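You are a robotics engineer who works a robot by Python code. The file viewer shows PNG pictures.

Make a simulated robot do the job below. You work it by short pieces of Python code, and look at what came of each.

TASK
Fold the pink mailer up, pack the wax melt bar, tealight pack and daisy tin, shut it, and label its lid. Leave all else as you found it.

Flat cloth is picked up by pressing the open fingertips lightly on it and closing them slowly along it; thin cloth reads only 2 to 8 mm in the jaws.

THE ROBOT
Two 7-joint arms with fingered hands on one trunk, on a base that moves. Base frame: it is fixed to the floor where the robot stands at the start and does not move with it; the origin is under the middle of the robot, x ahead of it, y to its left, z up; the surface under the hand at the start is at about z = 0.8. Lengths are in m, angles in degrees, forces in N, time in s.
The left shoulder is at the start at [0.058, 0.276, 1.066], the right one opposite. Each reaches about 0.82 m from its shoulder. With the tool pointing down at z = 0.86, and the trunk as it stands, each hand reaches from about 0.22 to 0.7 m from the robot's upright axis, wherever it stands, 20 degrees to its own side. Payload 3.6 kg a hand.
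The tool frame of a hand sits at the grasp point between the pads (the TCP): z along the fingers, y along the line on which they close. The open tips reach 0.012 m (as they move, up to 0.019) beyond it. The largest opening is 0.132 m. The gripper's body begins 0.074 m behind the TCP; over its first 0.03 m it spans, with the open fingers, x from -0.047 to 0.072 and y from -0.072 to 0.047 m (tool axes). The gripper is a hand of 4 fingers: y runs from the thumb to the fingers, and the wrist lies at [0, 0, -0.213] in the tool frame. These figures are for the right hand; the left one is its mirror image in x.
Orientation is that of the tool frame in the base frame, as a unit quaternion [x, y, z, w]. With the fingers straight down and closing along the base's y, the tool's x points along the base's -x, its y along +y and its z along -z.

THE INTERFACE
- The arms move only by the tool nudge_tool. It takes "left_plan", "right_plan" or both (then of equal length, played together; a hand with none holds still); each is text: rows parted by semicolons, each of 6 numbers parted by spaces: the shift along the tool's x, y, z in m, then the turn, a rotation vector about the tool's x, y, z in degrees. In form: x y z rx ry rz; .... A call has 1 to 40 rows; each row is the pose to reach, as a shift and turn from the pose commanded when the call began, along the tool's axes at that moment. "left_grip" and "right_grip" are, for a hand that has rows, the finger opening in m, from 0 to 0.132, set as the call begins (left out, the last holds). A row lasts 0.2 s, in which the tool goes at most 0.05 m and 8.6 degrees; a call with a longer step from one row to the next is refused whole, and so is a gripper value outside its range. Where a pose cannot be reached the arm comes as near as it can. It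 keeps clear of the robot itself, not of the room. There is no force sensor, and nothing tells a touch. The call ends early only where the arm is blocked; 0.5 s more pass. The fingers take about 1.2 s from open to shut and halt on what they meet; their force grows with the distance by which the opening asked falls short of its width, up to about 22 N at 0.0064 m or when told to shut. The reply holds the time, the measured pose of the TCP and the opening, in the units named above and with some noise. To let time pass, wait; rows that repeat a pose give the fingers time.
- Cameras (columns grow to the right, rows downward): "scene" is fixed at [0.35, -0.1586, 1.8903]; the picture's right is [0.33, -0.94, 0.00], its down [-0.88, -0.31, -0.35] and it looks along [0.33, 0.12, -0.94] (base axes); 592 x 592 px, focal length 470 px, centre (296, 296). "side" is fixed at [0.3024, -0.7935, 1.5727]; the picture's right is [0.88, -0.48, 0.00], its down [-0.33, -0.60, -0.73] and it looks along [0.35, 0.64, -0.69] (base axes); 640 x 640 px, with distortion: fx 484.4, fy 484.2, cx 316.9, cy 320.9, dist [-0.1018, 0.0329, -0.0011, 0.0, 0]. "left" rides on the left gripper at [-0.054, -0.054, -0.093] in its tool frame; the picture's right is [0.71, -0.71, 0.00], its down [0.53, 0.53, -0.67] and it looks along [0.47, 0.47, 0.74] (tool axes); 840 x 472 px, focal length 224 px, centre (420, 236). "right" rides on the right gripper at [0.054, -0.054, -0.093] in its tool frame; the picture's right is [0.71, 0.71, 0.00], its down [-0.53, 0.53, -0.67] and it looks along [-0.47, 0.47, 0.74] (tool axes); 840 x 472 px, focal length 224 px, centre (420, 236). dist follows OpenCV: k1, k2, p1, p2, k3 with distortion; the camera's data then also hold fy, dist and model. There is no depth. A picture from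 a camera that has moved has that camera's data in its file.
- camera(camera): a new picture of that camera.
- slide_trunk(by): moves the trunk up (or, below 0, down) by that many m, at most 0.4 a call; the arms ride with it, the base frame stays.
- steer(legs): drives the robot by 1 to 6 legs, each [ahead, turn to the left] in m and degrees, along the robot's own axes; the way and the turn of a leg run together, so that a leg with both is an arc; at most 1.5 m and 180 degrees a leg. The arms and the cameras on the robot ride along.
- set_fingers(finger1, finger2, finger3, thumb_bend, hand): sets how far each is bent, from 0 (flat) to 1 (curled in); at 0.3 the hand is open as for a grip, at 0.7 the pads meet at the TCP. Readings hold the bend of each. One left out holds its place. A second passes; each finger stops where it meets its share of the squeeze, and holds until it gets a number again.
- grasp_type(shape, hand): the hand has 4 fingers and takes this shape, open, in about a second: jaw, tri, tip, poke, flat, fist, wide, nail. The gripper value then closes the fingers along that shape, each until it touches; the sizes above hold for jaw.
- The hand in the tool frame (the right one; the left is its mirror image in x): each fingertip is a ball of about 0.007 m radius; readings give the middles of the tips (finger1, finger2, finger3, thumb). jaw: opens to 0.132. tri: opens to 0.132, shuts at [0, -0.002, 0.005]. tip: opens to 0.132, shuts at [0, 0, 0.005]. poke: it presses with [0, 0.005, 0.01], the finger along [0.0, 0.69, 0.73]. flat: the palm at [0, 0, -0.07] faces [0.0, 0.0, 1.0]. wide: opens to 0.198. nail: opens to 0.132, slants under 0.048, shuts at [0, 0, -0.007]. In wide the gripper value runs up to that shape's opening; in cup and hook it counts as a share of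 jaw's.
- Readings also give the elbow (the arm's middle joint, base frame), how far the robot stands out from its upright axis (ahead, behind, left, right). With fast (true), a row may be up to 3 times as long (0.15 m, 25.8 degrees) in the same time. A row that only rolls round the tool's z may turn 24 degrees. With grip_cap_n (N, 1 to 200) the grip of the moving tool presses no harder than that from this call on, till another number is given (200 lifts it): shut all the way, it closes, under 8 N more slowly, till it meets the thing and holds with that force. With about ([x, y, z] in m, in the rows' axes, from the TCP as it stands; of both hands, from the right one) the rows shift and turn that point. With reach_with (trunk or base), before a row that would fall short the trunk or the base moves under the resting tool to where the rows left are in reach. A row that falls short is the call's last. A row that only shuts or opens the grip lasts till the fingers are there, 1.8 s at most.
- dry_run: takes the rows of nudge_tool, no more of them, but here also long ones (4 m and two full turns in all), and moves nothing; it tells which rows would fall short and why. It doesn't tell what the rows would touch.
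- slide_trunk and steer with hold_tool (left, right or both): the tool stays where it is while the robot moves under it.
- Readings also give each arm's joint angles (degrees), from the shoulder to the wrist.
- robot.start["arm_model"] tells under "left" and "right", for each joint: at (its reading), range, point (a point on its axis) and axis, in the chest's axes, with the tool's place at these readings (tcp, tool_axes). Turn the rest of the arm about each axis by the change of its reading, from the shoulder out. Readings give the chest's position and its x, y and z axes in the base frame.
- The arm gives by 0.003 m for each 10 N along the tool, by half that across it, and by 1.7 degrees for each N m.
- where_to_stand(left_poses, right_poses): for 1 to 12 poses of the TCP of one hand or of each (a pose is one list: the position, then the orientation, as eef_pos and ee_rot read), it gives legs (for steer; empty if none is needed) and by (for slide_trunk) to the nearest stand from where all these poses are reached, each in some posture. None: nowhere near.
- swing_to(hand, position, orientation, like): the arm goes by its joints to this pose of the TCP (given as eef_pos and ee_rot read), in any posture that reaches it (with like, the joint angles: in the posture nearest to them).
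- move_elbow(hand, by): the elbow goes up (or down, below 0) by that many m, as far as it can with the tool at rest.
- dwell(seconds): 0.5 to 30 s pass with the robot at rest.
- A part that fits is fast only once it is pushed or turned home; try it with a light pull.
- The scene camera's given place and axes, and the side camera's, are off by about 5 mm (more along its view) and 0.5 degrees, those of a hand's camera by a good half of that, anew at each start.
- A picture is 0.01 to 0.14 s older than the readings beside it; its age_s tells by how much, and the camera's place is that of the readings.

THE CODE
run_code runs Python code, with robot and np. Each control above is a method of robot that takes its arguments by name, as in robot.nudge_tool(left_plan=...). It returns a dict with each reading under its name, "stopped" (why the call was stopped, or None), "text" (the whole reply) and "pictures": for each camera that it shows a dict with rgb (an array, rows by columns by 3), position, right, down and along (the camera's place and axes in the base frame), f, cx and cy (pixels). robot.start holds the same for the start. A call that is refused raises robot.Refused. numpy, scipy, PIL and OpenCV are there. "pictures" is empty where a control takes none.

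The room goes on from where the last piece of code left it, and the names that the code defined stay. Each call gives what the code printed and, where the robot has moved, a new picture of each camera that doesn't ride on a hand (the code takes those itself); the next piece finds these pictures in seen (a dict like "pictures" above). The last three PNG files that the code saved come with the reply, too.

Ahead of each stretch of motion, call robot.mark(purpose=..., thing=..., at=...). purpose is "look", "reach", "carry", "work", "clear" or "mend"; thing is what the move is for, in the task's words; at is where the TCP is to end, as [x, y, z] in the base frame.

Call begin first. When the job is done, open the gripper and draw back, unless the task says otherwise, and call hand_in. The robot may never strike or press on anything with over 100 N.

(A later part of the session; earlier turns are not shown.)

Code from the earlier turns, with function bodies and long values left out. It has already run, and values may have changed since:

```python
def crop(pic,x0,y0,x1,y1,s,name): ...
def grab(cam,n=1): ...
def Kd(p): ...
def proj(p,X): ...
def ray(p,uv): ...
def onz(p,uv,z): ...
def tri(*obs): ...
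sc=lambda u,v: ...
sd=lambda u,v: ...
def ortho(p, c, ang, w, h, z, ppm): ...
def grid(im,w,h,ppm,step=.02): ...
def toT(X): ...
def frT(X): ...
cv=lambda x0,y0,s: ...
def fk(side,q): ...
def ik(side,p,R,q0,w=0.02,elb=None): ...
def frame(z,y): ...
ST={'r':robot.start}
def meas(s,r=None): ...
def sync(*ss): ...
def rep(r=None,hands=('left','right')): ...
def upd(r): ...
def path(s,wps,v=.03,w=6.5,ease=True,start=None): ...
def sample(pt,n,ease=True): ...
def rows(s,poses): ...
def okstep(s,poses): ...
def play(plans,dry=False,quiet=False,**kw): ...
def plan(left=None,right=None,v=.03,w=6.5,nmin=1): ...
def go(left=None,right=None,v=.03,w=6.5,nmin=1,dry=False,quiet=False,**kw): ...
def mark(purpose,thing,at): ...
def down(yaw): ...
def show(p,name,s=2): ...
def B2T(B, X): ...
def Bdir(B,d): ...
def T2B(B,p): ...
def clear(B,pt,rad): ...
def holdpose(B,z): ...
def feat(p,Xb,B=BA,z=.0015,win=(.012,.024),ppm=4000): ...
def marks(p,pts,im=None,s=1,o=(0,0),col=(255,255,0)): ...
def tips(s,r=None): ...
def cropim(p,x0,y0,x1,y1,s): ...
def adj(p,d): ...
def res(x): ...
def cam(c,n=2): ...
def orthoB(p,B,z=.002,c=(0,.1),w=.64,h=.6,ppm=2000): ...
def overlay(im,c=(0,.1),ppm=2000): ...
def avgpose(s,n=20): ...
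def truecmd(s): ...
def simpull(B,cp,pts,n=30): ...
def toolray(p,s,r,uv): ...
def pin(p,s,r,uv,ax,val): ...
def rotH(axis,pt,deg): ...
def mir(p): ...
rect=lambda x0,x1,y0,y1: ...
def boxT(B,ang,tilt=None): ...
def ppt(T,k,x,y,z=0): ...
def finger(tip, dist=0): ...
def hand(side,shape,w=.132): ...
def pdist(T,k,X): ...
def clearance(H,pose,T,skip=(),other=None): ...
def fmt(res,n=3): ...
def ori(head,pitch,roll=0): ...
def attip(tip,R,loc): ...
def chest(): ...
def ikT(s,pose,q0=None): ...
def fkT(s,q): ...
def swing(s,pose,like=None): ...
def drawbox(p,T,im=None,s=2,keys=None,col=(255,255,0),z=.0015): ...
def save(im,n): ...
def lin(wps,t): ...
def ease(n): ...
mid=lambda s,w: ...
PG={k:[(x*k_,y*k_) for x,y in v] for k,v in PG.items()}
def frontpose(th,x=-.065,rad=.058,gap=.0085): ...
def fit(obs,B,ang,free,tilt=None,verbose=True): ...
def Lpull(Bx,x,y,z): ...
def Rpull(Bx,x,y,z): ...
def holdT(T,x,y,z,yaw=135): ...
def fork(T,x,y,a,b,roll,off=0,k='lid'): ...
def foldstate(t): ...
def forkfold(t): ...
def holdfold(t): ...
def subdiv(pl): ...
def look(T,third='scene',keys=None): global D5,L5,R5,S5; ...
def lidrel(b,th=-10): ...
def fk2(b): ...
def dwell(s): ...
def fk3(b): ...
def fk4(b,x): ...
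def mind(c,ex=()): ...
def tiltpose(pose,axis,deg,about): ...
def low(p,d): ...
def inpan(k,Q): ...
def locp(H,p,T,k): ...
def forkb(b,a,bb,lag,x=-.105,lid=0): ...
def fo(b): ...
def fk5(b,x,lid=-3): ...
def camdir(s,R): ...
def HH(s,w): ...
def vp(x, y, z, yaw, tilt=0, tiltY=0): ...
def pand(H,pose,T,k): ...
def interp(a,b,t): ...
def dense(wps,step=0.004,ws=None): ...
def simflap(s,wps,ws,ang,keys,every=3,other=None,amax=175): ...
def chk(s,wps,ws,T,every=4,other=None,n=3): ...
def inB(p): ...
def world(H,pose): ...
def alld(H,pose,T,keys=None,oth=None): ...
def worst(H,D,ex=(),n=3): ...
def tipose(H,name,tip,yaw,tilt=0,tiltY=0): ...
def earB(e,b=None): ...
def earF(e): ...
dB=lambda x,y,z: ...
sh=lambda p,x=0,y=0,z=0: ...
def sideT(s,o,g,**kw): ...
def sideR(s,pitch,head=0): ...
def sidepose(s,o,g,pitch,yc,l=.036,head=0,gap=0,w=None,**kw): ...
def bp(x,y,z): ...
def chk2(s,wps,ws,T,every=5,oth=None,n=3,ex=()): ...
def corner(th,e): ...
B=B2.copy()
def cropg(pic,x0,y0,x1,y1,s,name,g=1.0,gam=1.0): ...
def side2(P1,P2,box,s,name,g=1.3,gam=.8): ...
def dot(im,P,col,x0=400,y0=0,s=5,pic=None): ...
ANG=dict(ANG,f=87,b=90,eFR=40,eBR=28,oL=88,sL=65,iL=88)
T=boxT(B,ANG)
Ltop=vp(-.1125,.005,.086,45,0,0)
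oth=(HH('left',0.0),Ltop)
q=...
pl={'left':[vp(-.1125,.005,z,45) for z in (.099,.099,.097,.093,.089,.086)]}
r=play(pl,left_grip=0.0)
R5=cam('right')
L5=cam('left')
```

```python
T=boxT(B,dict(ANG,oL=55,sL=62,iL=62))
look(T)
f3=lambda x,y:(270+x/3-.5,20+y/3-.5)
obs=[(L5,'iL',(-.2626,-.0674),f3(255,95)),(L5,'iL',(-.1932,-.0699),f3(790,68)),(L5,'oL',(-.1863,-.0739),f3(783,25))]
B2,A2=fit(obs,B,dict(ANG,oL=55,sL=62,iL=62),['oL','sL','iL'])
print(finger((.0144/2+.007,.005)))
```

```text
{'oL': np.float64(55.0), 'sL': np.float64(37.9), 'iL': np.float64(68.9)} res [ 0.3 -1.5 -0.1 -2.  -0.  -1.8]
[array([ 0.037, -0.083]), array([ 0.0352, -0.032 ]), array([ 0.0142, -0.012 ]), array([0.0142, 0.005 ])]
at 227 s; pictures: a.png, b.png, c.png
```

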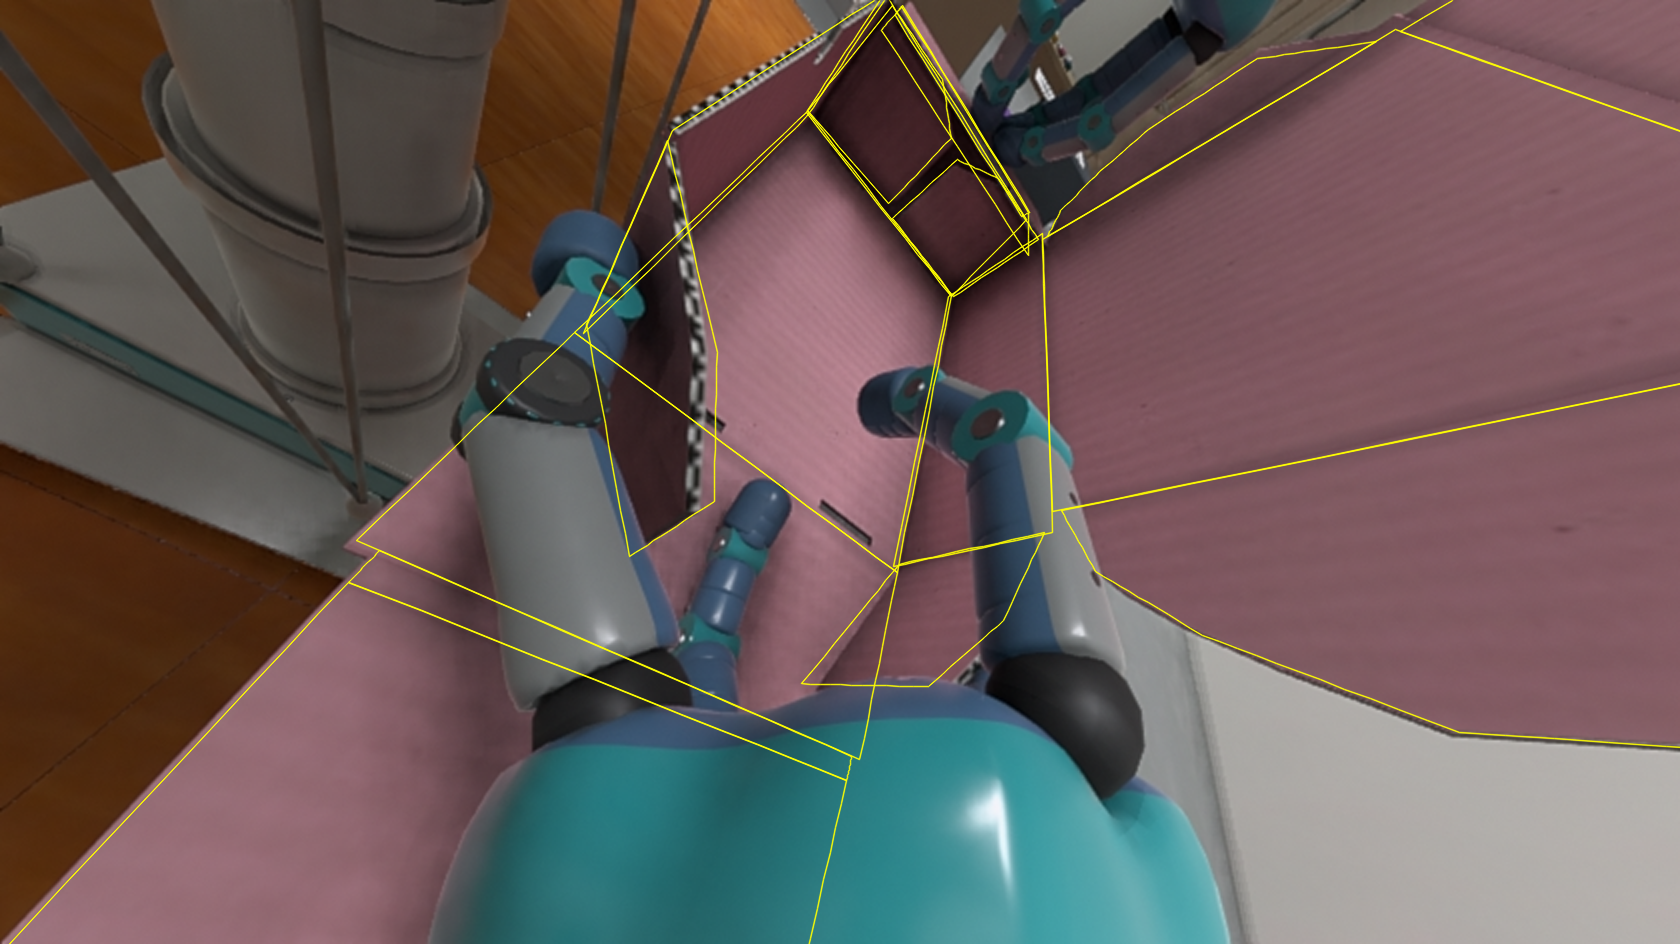

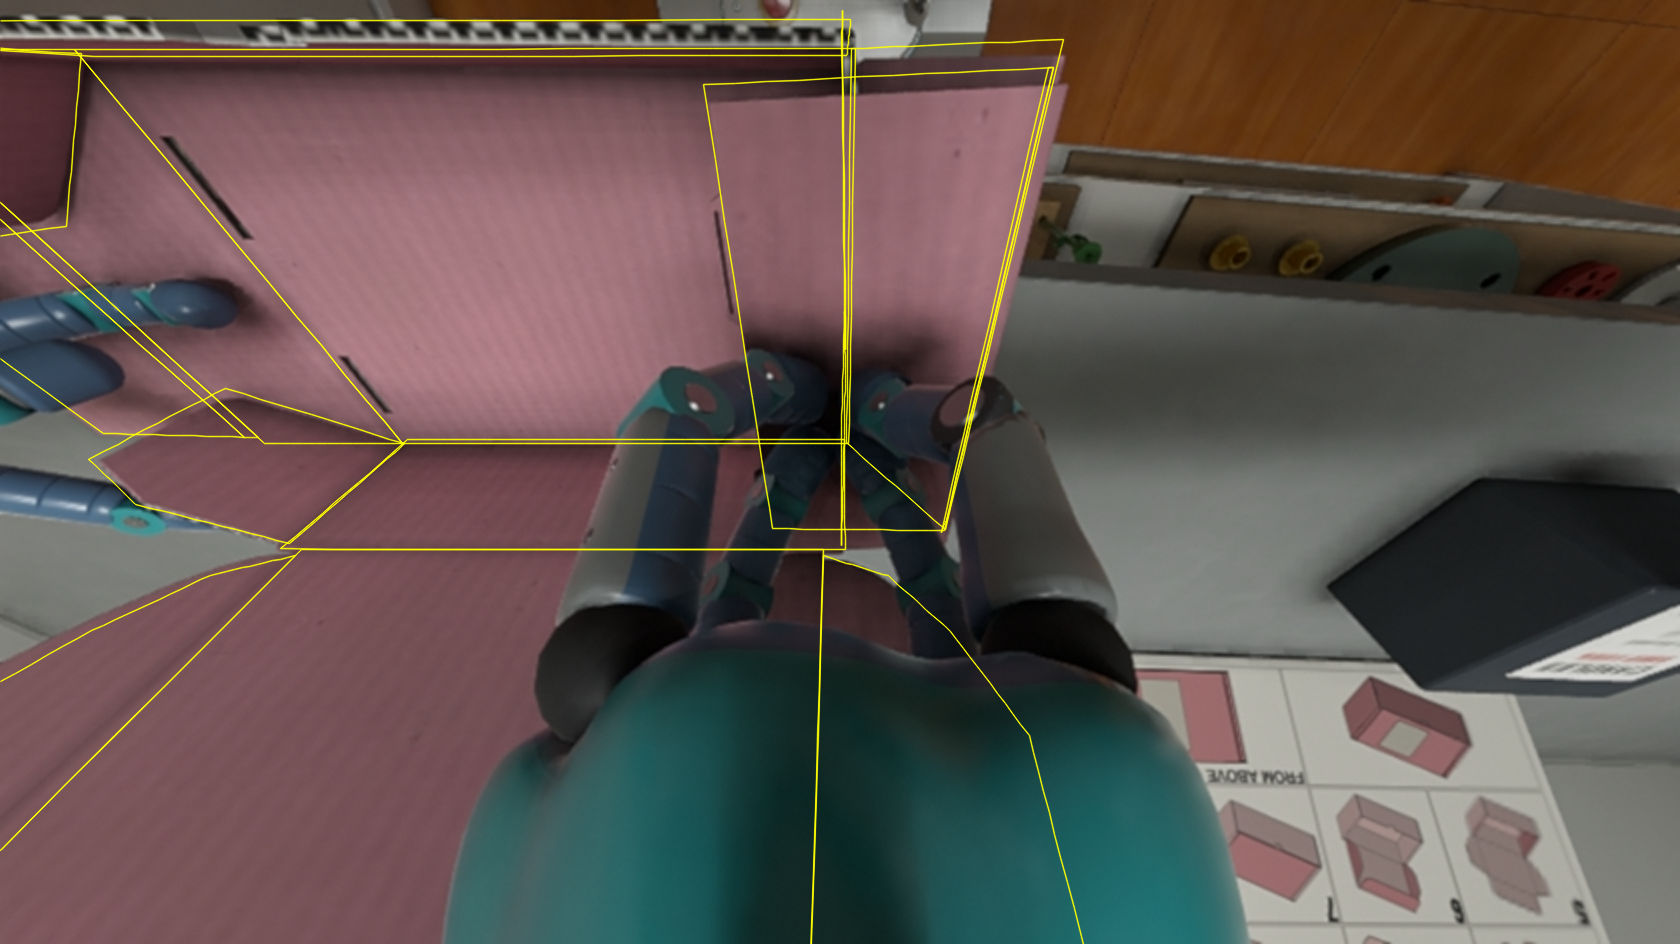

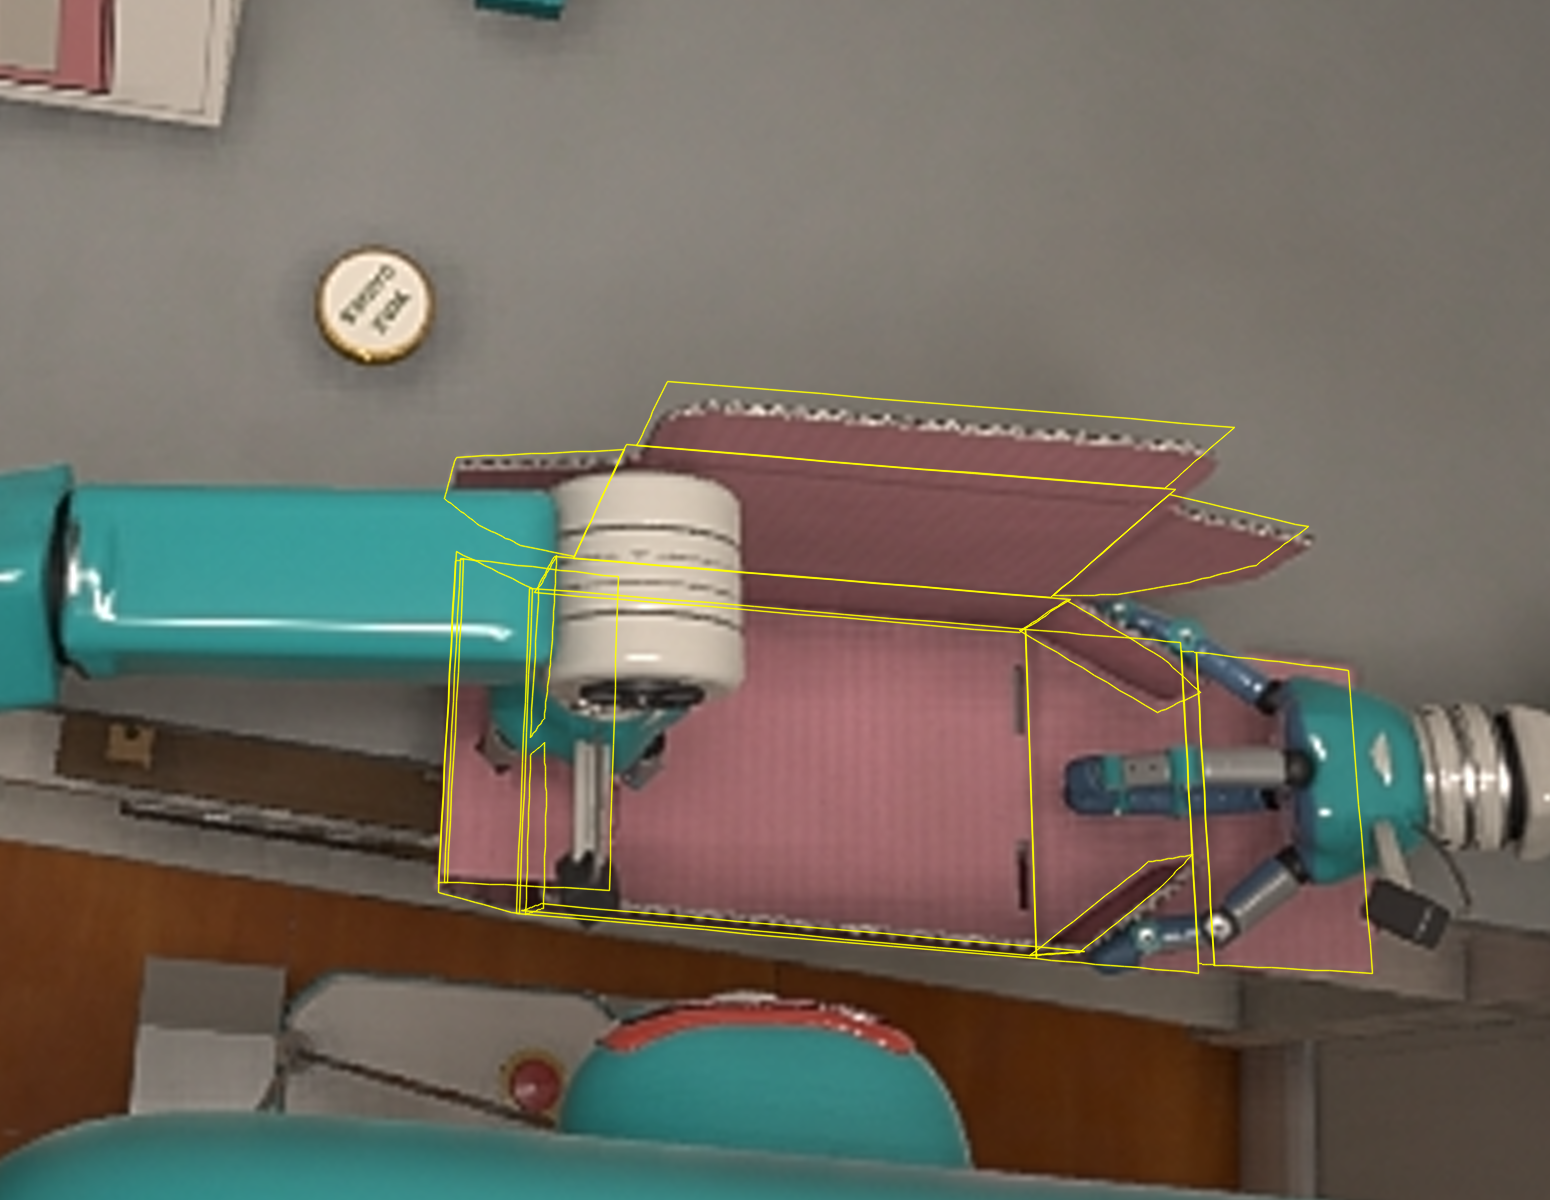

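```python
YN=.008
wps=[vp(-.128,YN,.104,45,-12),vp(-.158,YN,.100,45,-35),vp(-.170,YN,.082,45,-52),vp(-.159,YN,.075,45,-52),vp(-.147,YN,.078,45,-52),vp(-.1335,YN,.081,45,-52),vp(-.119,YN,.081,45,-52)]
H=HH('left',0.018); q=None
for p,o in zip(wps,(55,55,55,55,65,78,90)):
    T=boxT(B,dict(ANG,oL=o,sL=38,iL=67)); q,e,el=ikT('left',p,q)
    print(o,q.round(0),round(e,3),el.round(3),worst(H,alld(H,p,T),n=5))
pl=plan(left=wps[:3],v=.025,w=7); print(len(pl['left'])); play(pl,dry=True)
```

```text
55 [ 43.  26. -65. 113.  52. -88.  39.] 0.003 [0.438 0.013 1.08 ] [(10, 'f2tip', 'iL'), (24, 'palm', 'wL'), (26, 'f2tip', 'eBL'), (26, 'f3tip', 'sL'), (32, 'f1tip', 'eFL')]
55 [ 28.  40. -56. 118.  59. -63.  20.] 0.008 [0.361 0.094 1.068] [(16, 'f3tip', 'iL'), (16, 'f3tip', 'sL'), (22, 'f3tip', 'oL'), (35, 'f2p', 'wL'), (39, 'f2tip', 'eBL')]
55 [ 17.  42. -49. 110.  78. -48.  -7.] 0.013 [0.303 0.108 1.051] [(9, 'thtip', 'iL'), (9, 'thtip', 'sL'), (11, 'thtip', 'oL'), (38, 'f2p', 'wL'), (42, 'f2tip', 'eBL')]
55 [ 17.  40. -50. 109.  76. -48.  -7.] 0.0 [0.306 0.099 1.045] [(-2, 'thtip', 'oL'), (-2, 'thtip', 'sL'), (-1, 'thtip', 'iL'), (29, 'f2tip', 'eBL'), (32, 'f1tip', 'eFL')]
65 [ 18.  39. -51. 109.  74. -48.  -4.] 0.001 [0.311 0.092 1.041] [(-4, 'thtip', 'oL'), (-4, 'thtip', 'sL'), (1, 'f1tip', 'iL'), (20, 'f2tip', 'eBL'), (24, 'f1tip', 'eFL')]
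78 [ 19.  37. -51. 109.  72. -48.  -2.] 0.001 [0.317 0.084 1.037] [(-1, 'thtip', 'oL'), (-1, 'thtip', 'sL'), (1, 'f1tip', 'iL'), (14, 'f2tip', 'eBL'), (17, 'thtip', 'eFL')]
90 [ 19.  35. -52. 108.  70. -49.   0.] 0.001 [0.322 0.073 1.033] [(-1, 'thtip', 'oL'), (0, 'f2tip', 'iL'), (0, 'thtip', 'sL'), (1, 'f3tip', 'eBL'), (5, 'thtip', 'eFL')]
8
dry: every row is in reach
left fingertips at the last pose, as now bent (base frame): [[0.545, -0.182, 0.886], [0.56, -0.176, 0.884], [0.557, -0.17, 0.874], [0.546, -0.173, 0.873]]
at 227 s; pictures: scene, side
```

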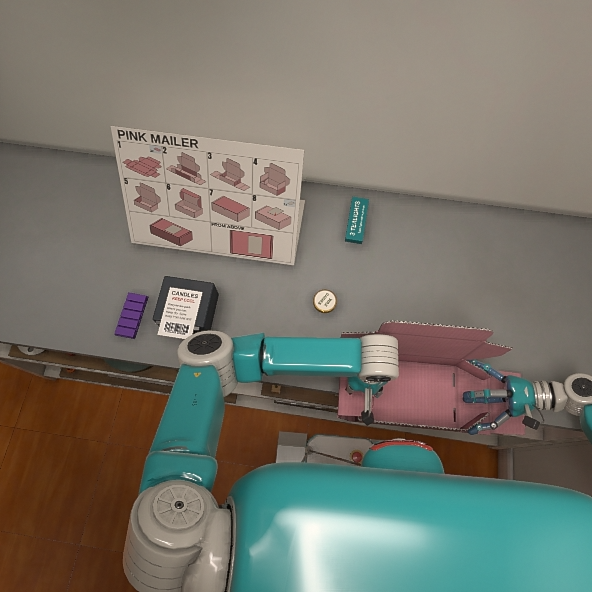

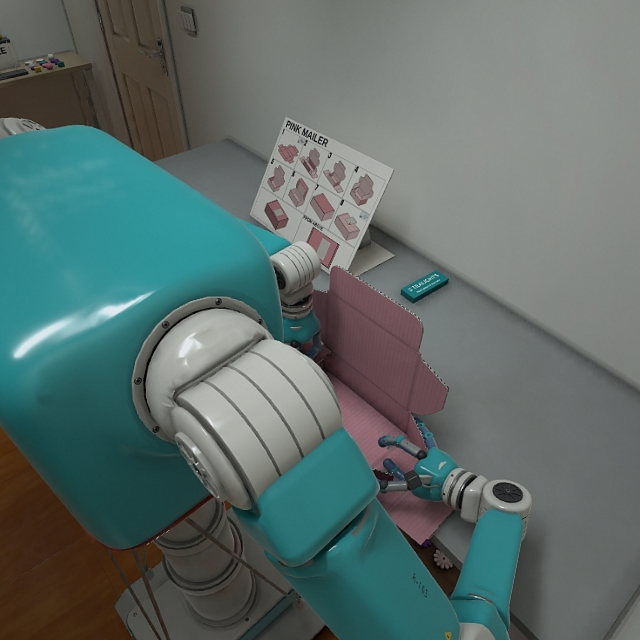

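```python
mark('mend','left side wall of the pink mailer: roll it up again',wps[-1][0])
r=play(pl,left_grip=0.018)
print(r['left_fingertips'],r['left_bend'])
print(inB(meas('left')[0]),[inB(t).round(4) for t in tips('left')])
T=boxT(B,dict(ANG,oL=55,sL=38,iL=67)); look(T,keys=['oL','sL','iL','base','eFL','eBL'])
cropg(R5,395,0,545,165,7,'a.png',1.6,0.7)
```

```text
TEXT ["left joints allow a turn about the tool's z of: [170.0, -200.0]"]
left p [ 0.5121 -0.2674  0.883 ] err mm [-0.1 -0.1  1. ] rot err [ 0.1 -0.  -0.1] w 0.0178 q [19.7, 44.5, -53.1, 110.6, 79.5, -44.3, -5.9] elbow [0.314 0.116 1.066]
[[-0.016, -0.0002, 0.0045], [0.0, 0.0164, 0.0055], [0.0147, 0.0007, 0.005], [-0.0003, -0.0159, 0.0053]] [0.65, 0.65, 0.65, 0.65]
[-0.1699  0.0079  0.083 ] [array([-0.1595, -0.0035,  0.089 ]), array([-0.1584,  0.0195,  0.0887]), array([-0.1721,  0.0188,  0.0721]), array([-0.1726, -0.0035,  0.071 ])]
at 229 s; pictures: scene, side, b.png, c.png, a.png
```

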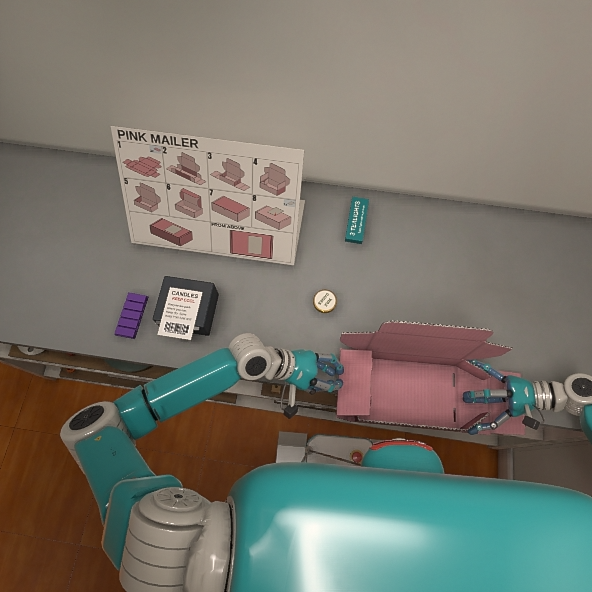

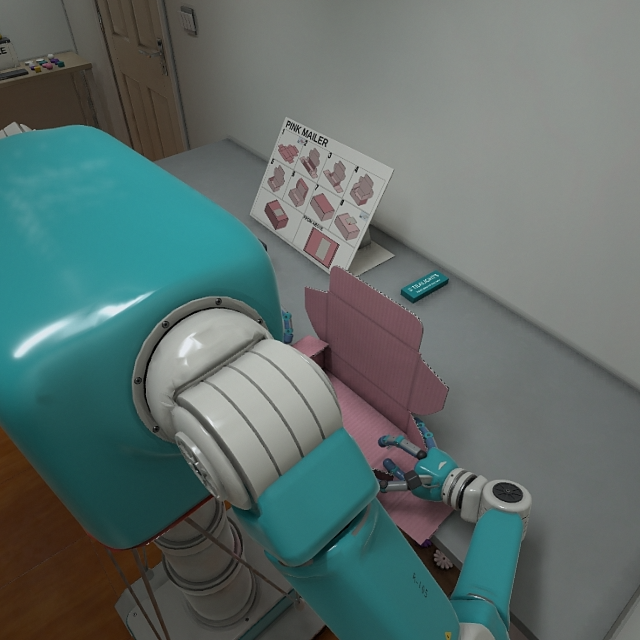

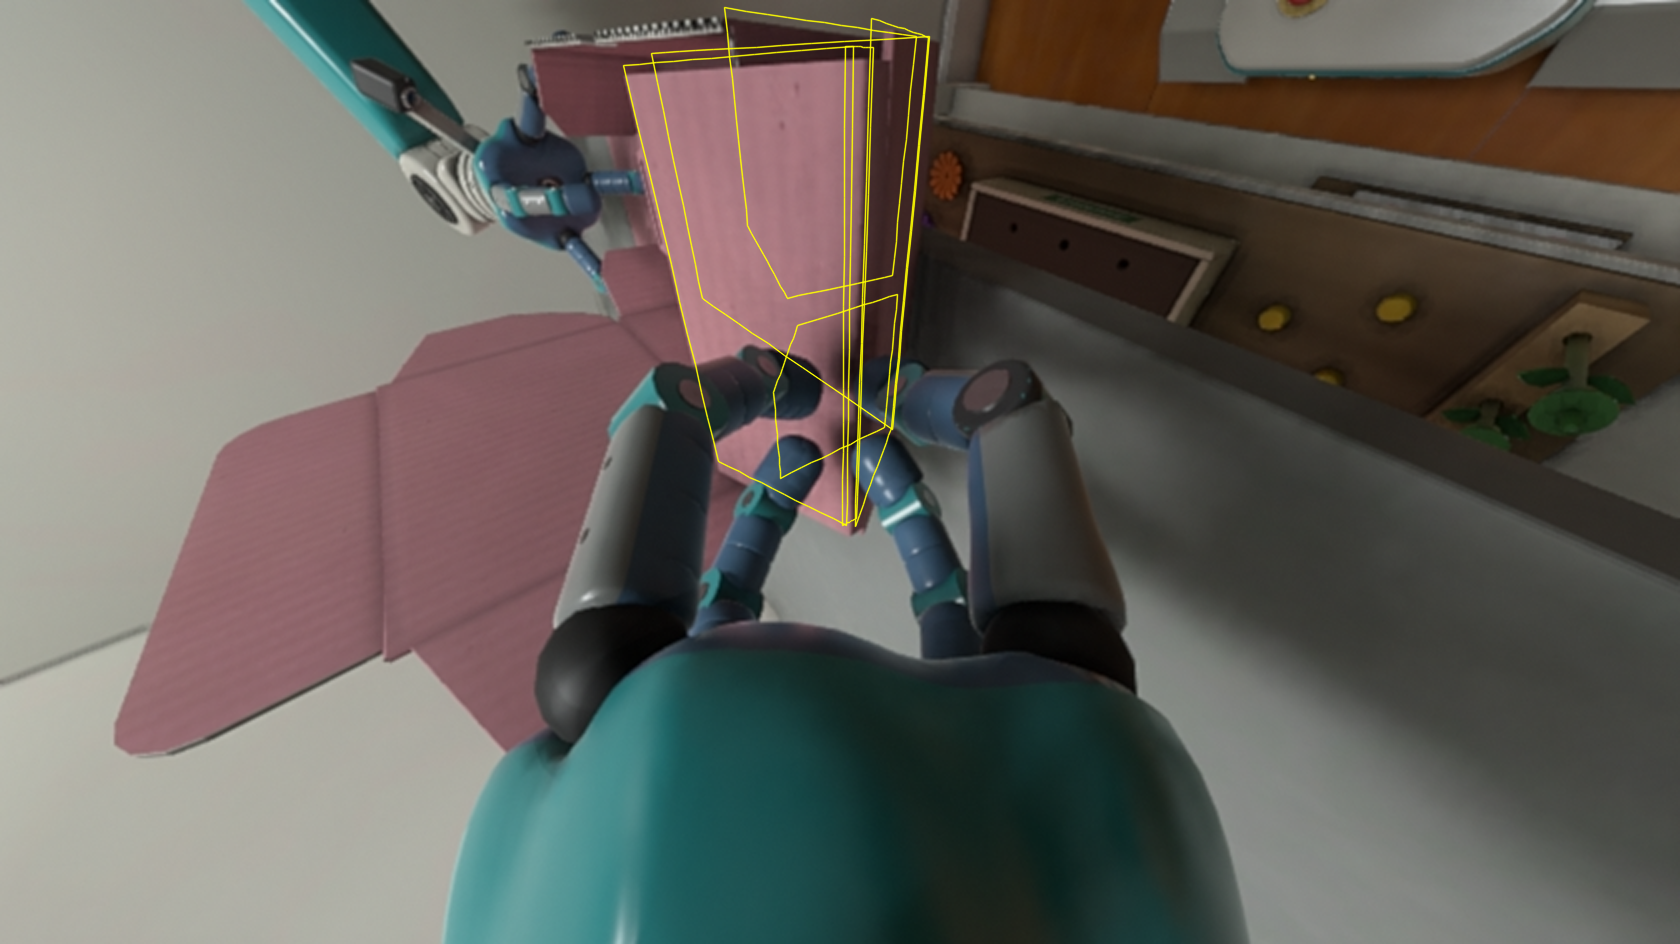

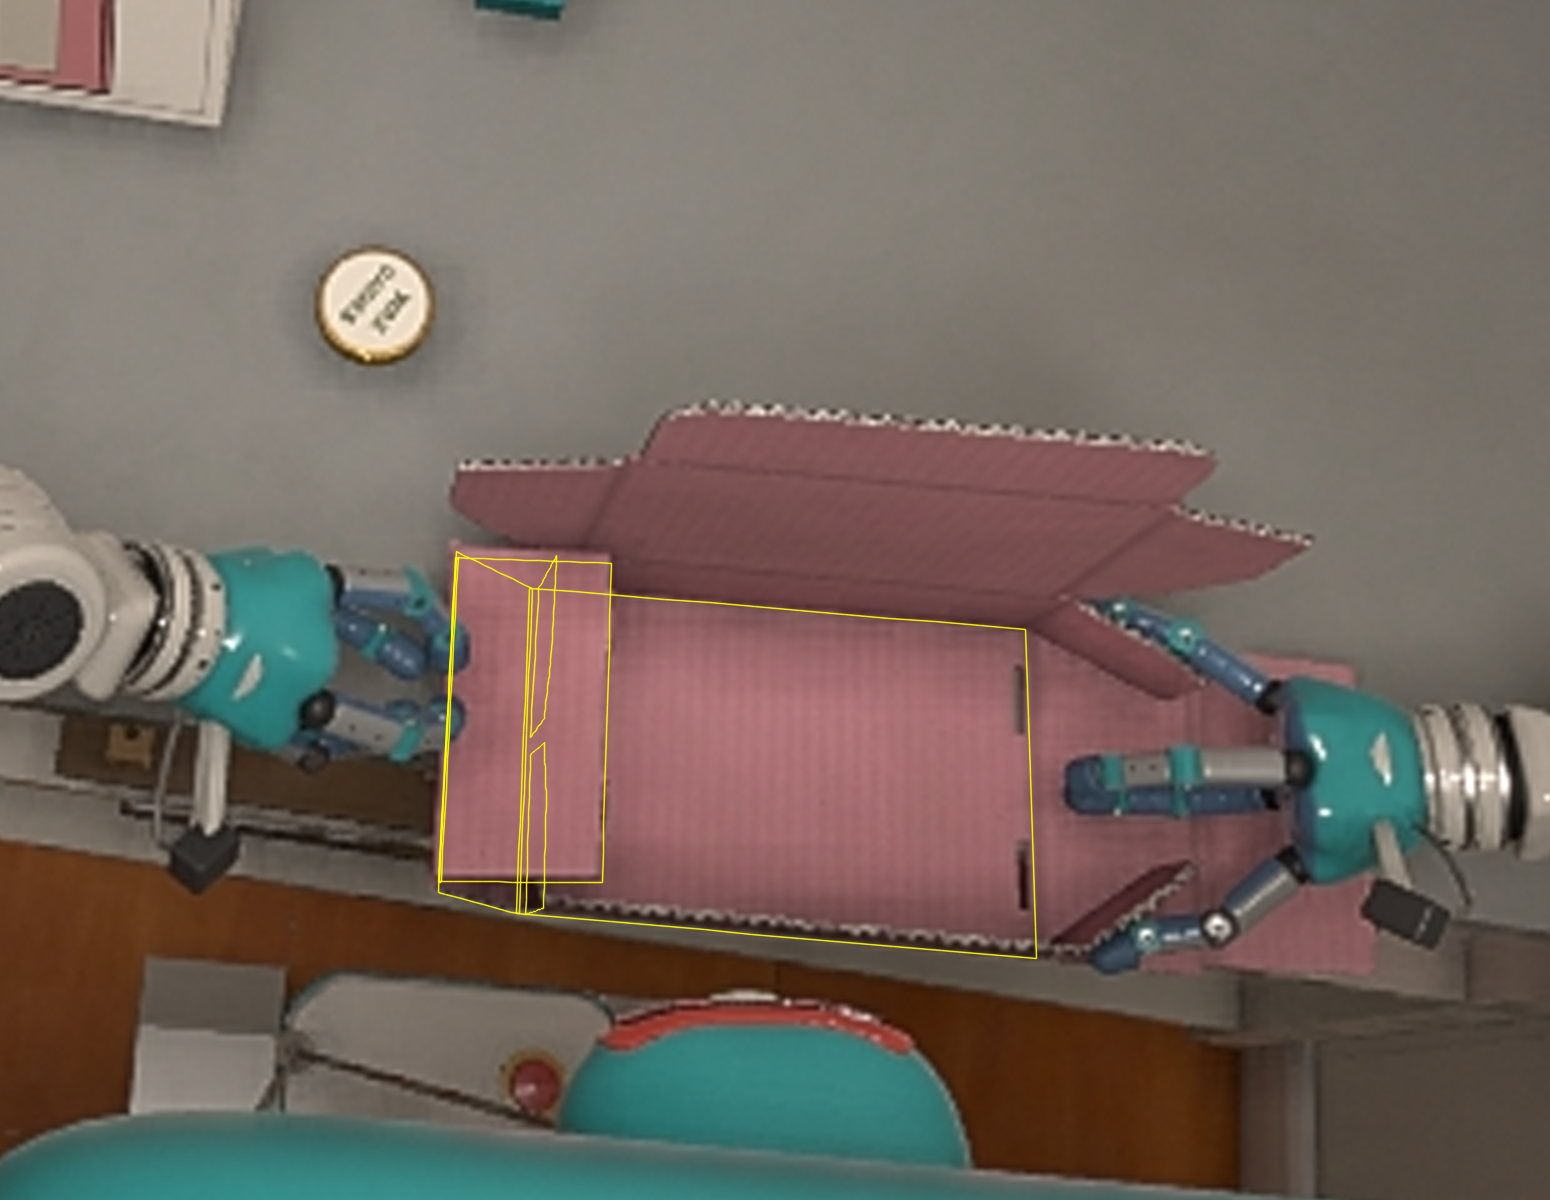

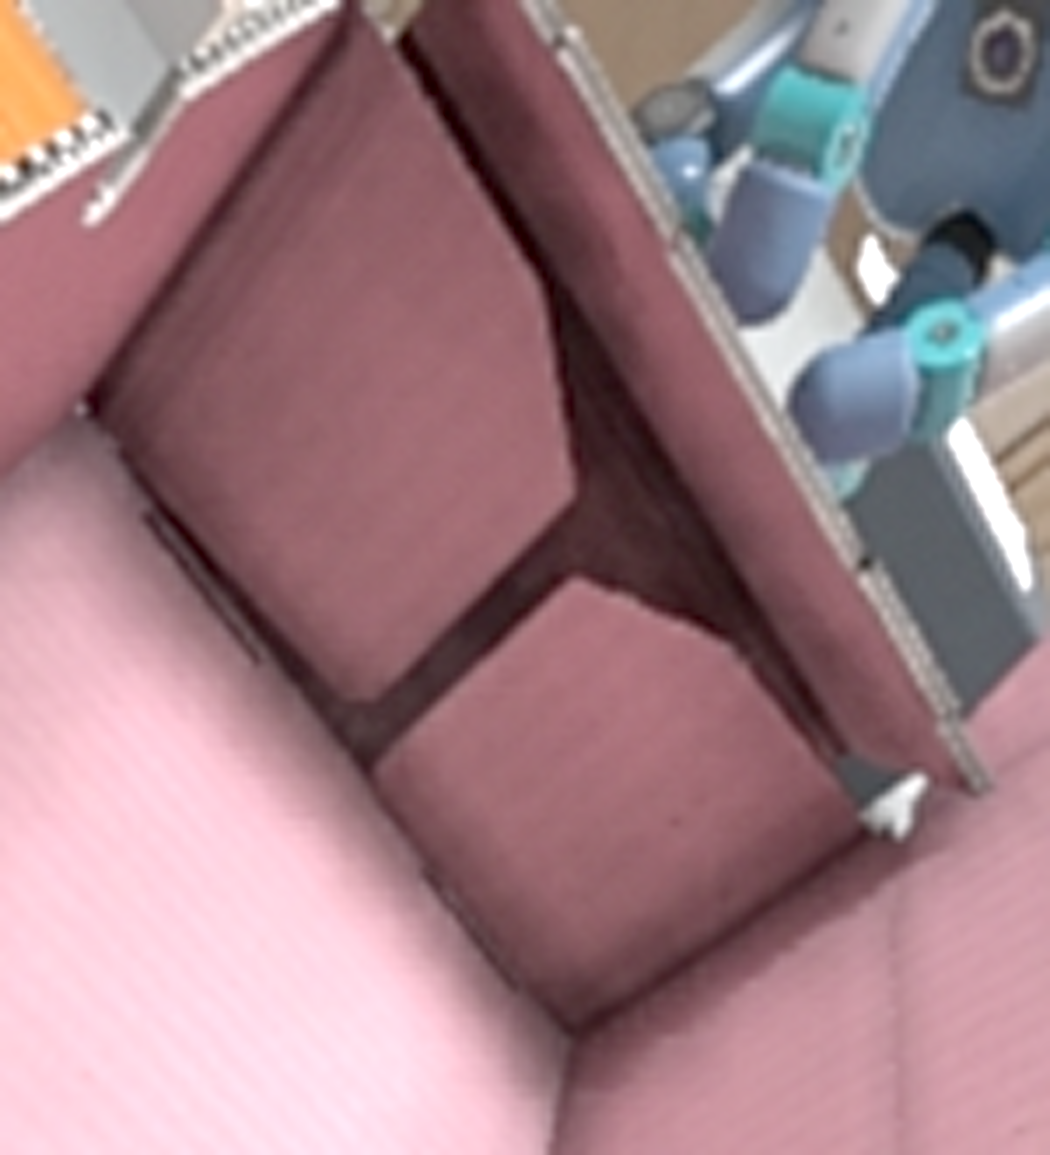

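```python
w2=[vp(-.166,YN,.074,45,-52),vp(-.158,YN,.0735,45,-52),vp(-.147,YN,.077,45,-52),vp(-.1335,YN,.080,45,-52),vp(-.119,YN,.080,45,-52)]
r=go(left=w2,v=.008)
print(r['left_fingertips'],r['left_bend'])
print(inB(meas('left')[0]),[inB(t).round(4) for t in tips('left')])
T=boxT(B,dict(ANG,oL=89,sL=50,iL=50)); look(T,keys=['oL','sL','iL','base'])
cropg(R5,395,0,545,165,7,'a.png',1.6,0.7)
```

```text
TEXT ["left joints allow a turn about the tool's z of: [360.0, -200.0]"]
left p [ 0.516 -0.316  0.88 ] err mm [0.3 2.2 0. ] rot err [ 0.3 -0.  -0. ] w 0.018 q [22.1, 37.0, -55.8, 108.8, 70.3, -45.2, 2.5] elbow [0.334 0.085 1.043]
[[-0.016, -0.0002, 0.0045], [0.0, 0.0164, 0.0055], [0.0165, 0.0003, 0.005], [-0.0003, -0.0159, 0.0053]] [0.65, 0.64, 0.64, 0.65]
[-0.1212  0.0085  0.08  ] [array([-0.1107, -0.003 ,  0.086 ]), array([-0.1097,  0.0201,  0.0857]), array([-0.1243,  0.0204,  0.0679]), array([-0.1238, -0.003 ,  0.068 ])]
at 231 s; pictures: scene, side, b.png, c.png, a.png
```

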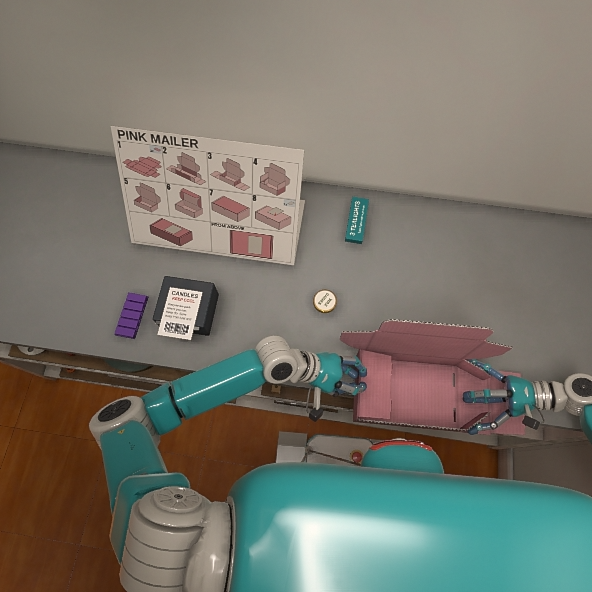

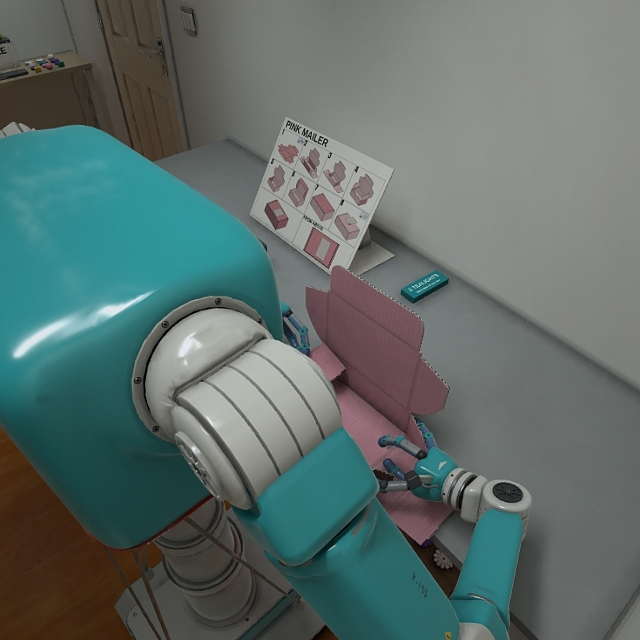

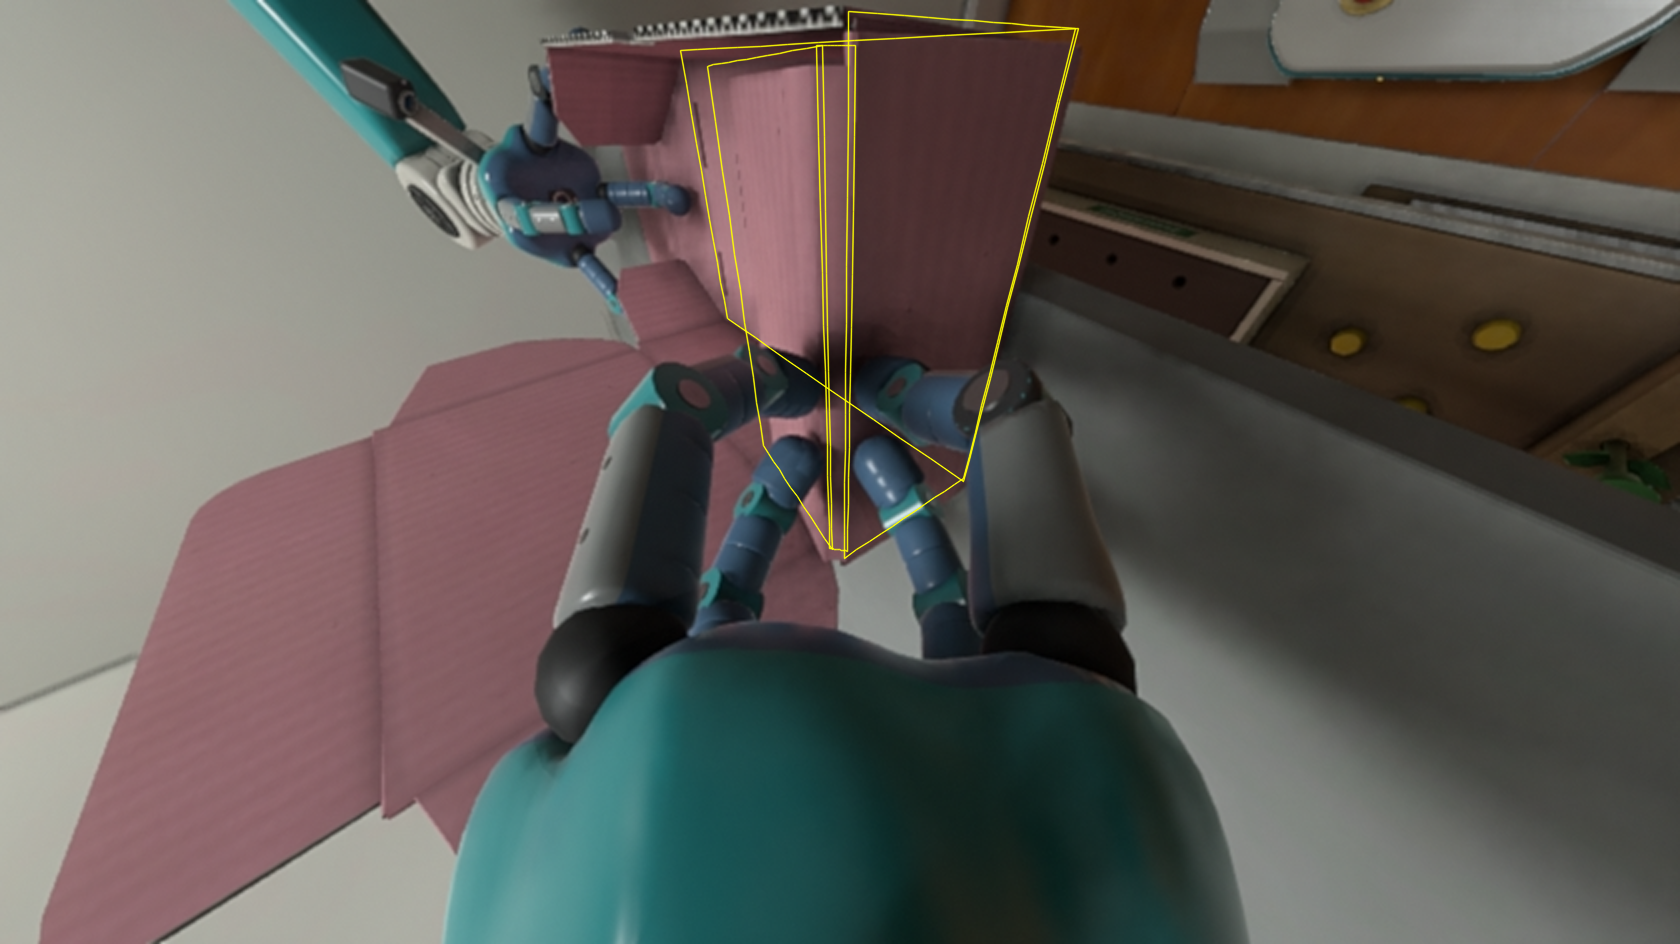

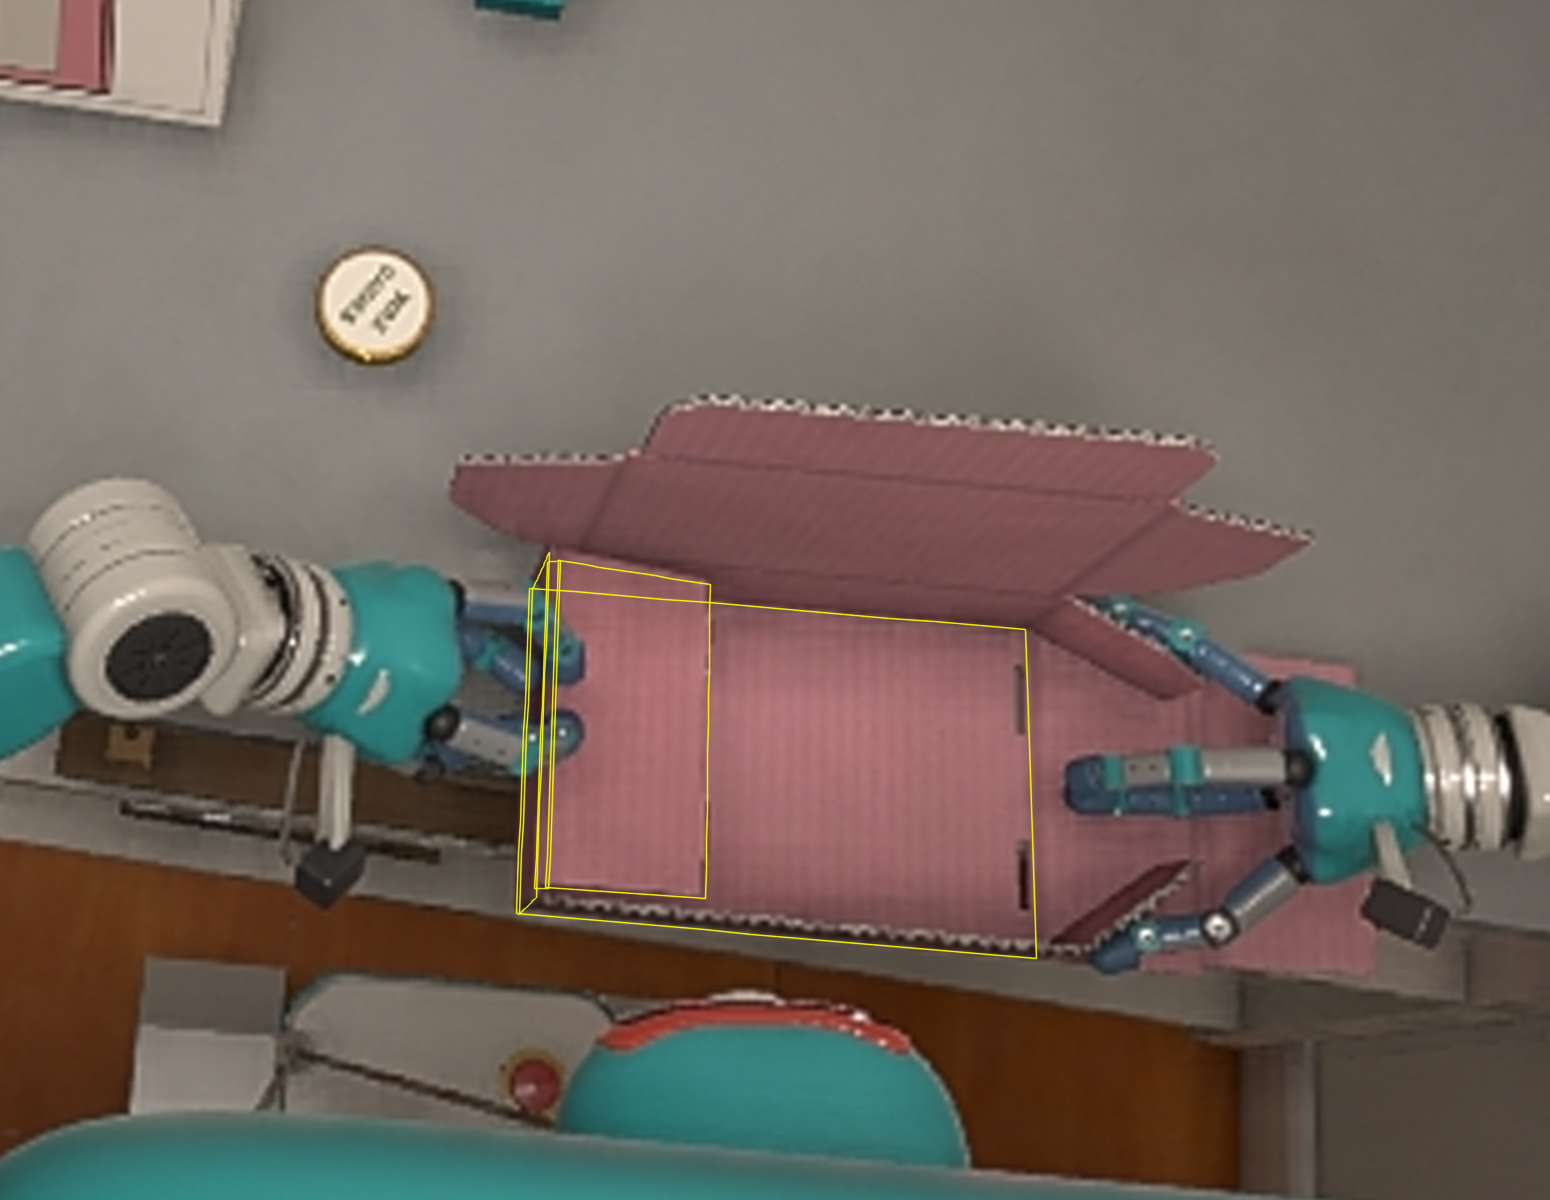

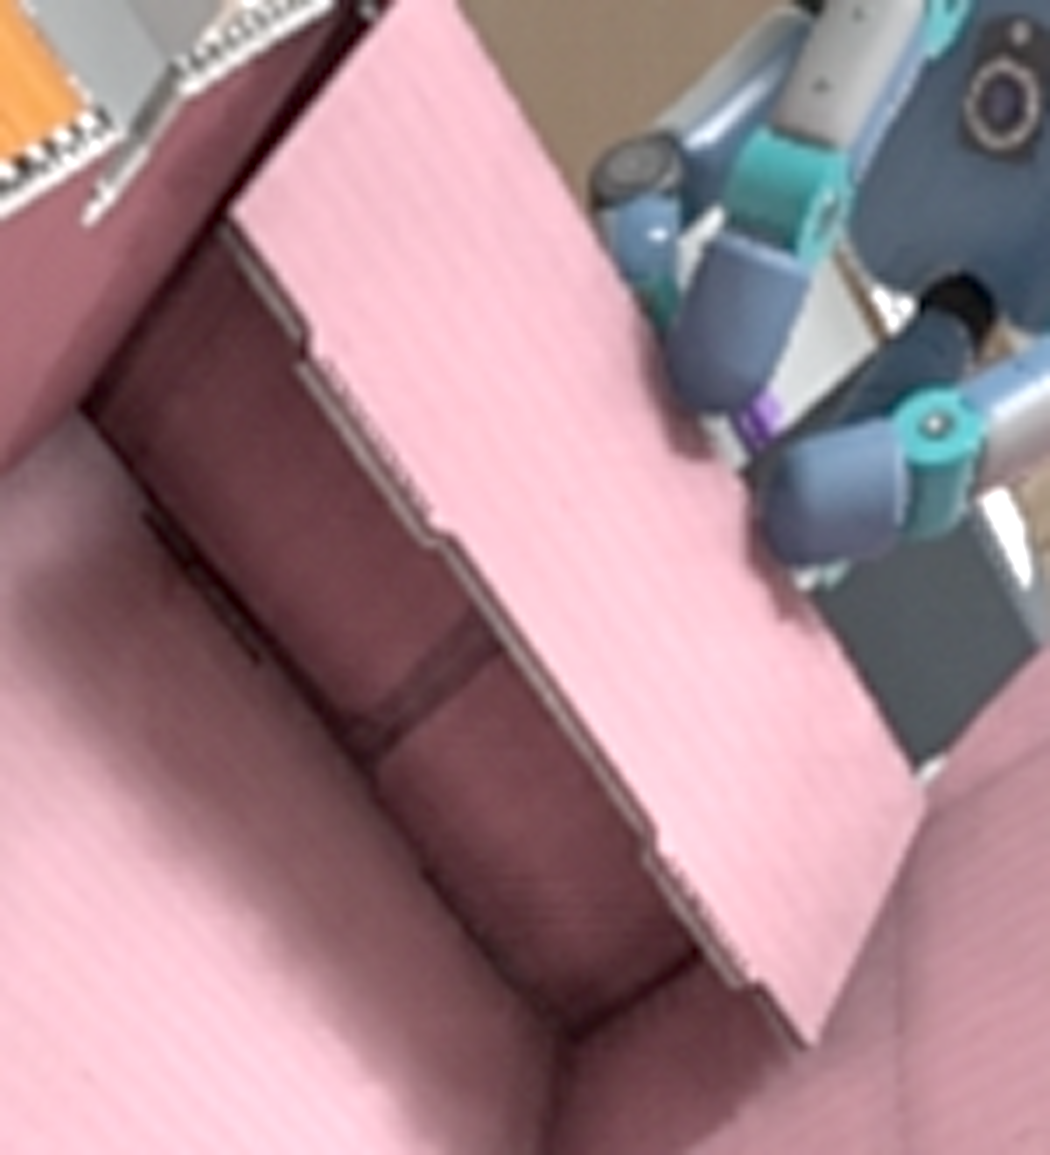

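```python
mark('work','left side wall of the pink mailer: hold its top down',vp(-.1195,YN,.072,45,-52)[0])
r=go(left=[vp(-.1195,YN,.071,45,-52)],v=.004)
print(r['left_fingertips'],r['left_bend'])
print(inB(meas('left')[0]),[inB(t).round(4) for t in tips('left')])
T=boxT(B,dict(ANG,oL=89,sL=80,iL=45)); look(T,keys=['oL','sL','iL','base'])
cropg(R5,395,0,545,165,7,'a.png',1.6,0.7)
cropg(L5,320,0,560,300,4,'c.png',1.6,0.7)
```

```text
TEXT ["left joints allow a turn about the tool's z of: [360.0, -200.0]"]
left p [ 0.516  -0.3156  0.877 ] err mm [0.5 2.1 6. ] rot err [-0.2 -0.6  0.3] w 0.0182 q [21.8, 36.8, -55.9, 107.9, 71.0, -44.2, 0.9] elbow [0.334 0.084 1.041]
[[-0.0173, 0.0002, 0.0063], [-0.0003, 0.0174, 0.0059], [0.0149, -0.0007, 0.0044], [-0.0003, -0.0159, 0.0053]] [0.63, 0.63, 0.66, 0.65]
[-0.1215  0.0086  0.077 ] [array([-0.1089, -0.0035,  0.0828]), array([-0.1093,  0.0207,  0.0834]), array([-0.1249,  0.0187,  0.0657]), array([-0.1241, -0.0028,  0.0649])]
at 232 s; pictures: scene, side, b.png, a.png, c.png
```

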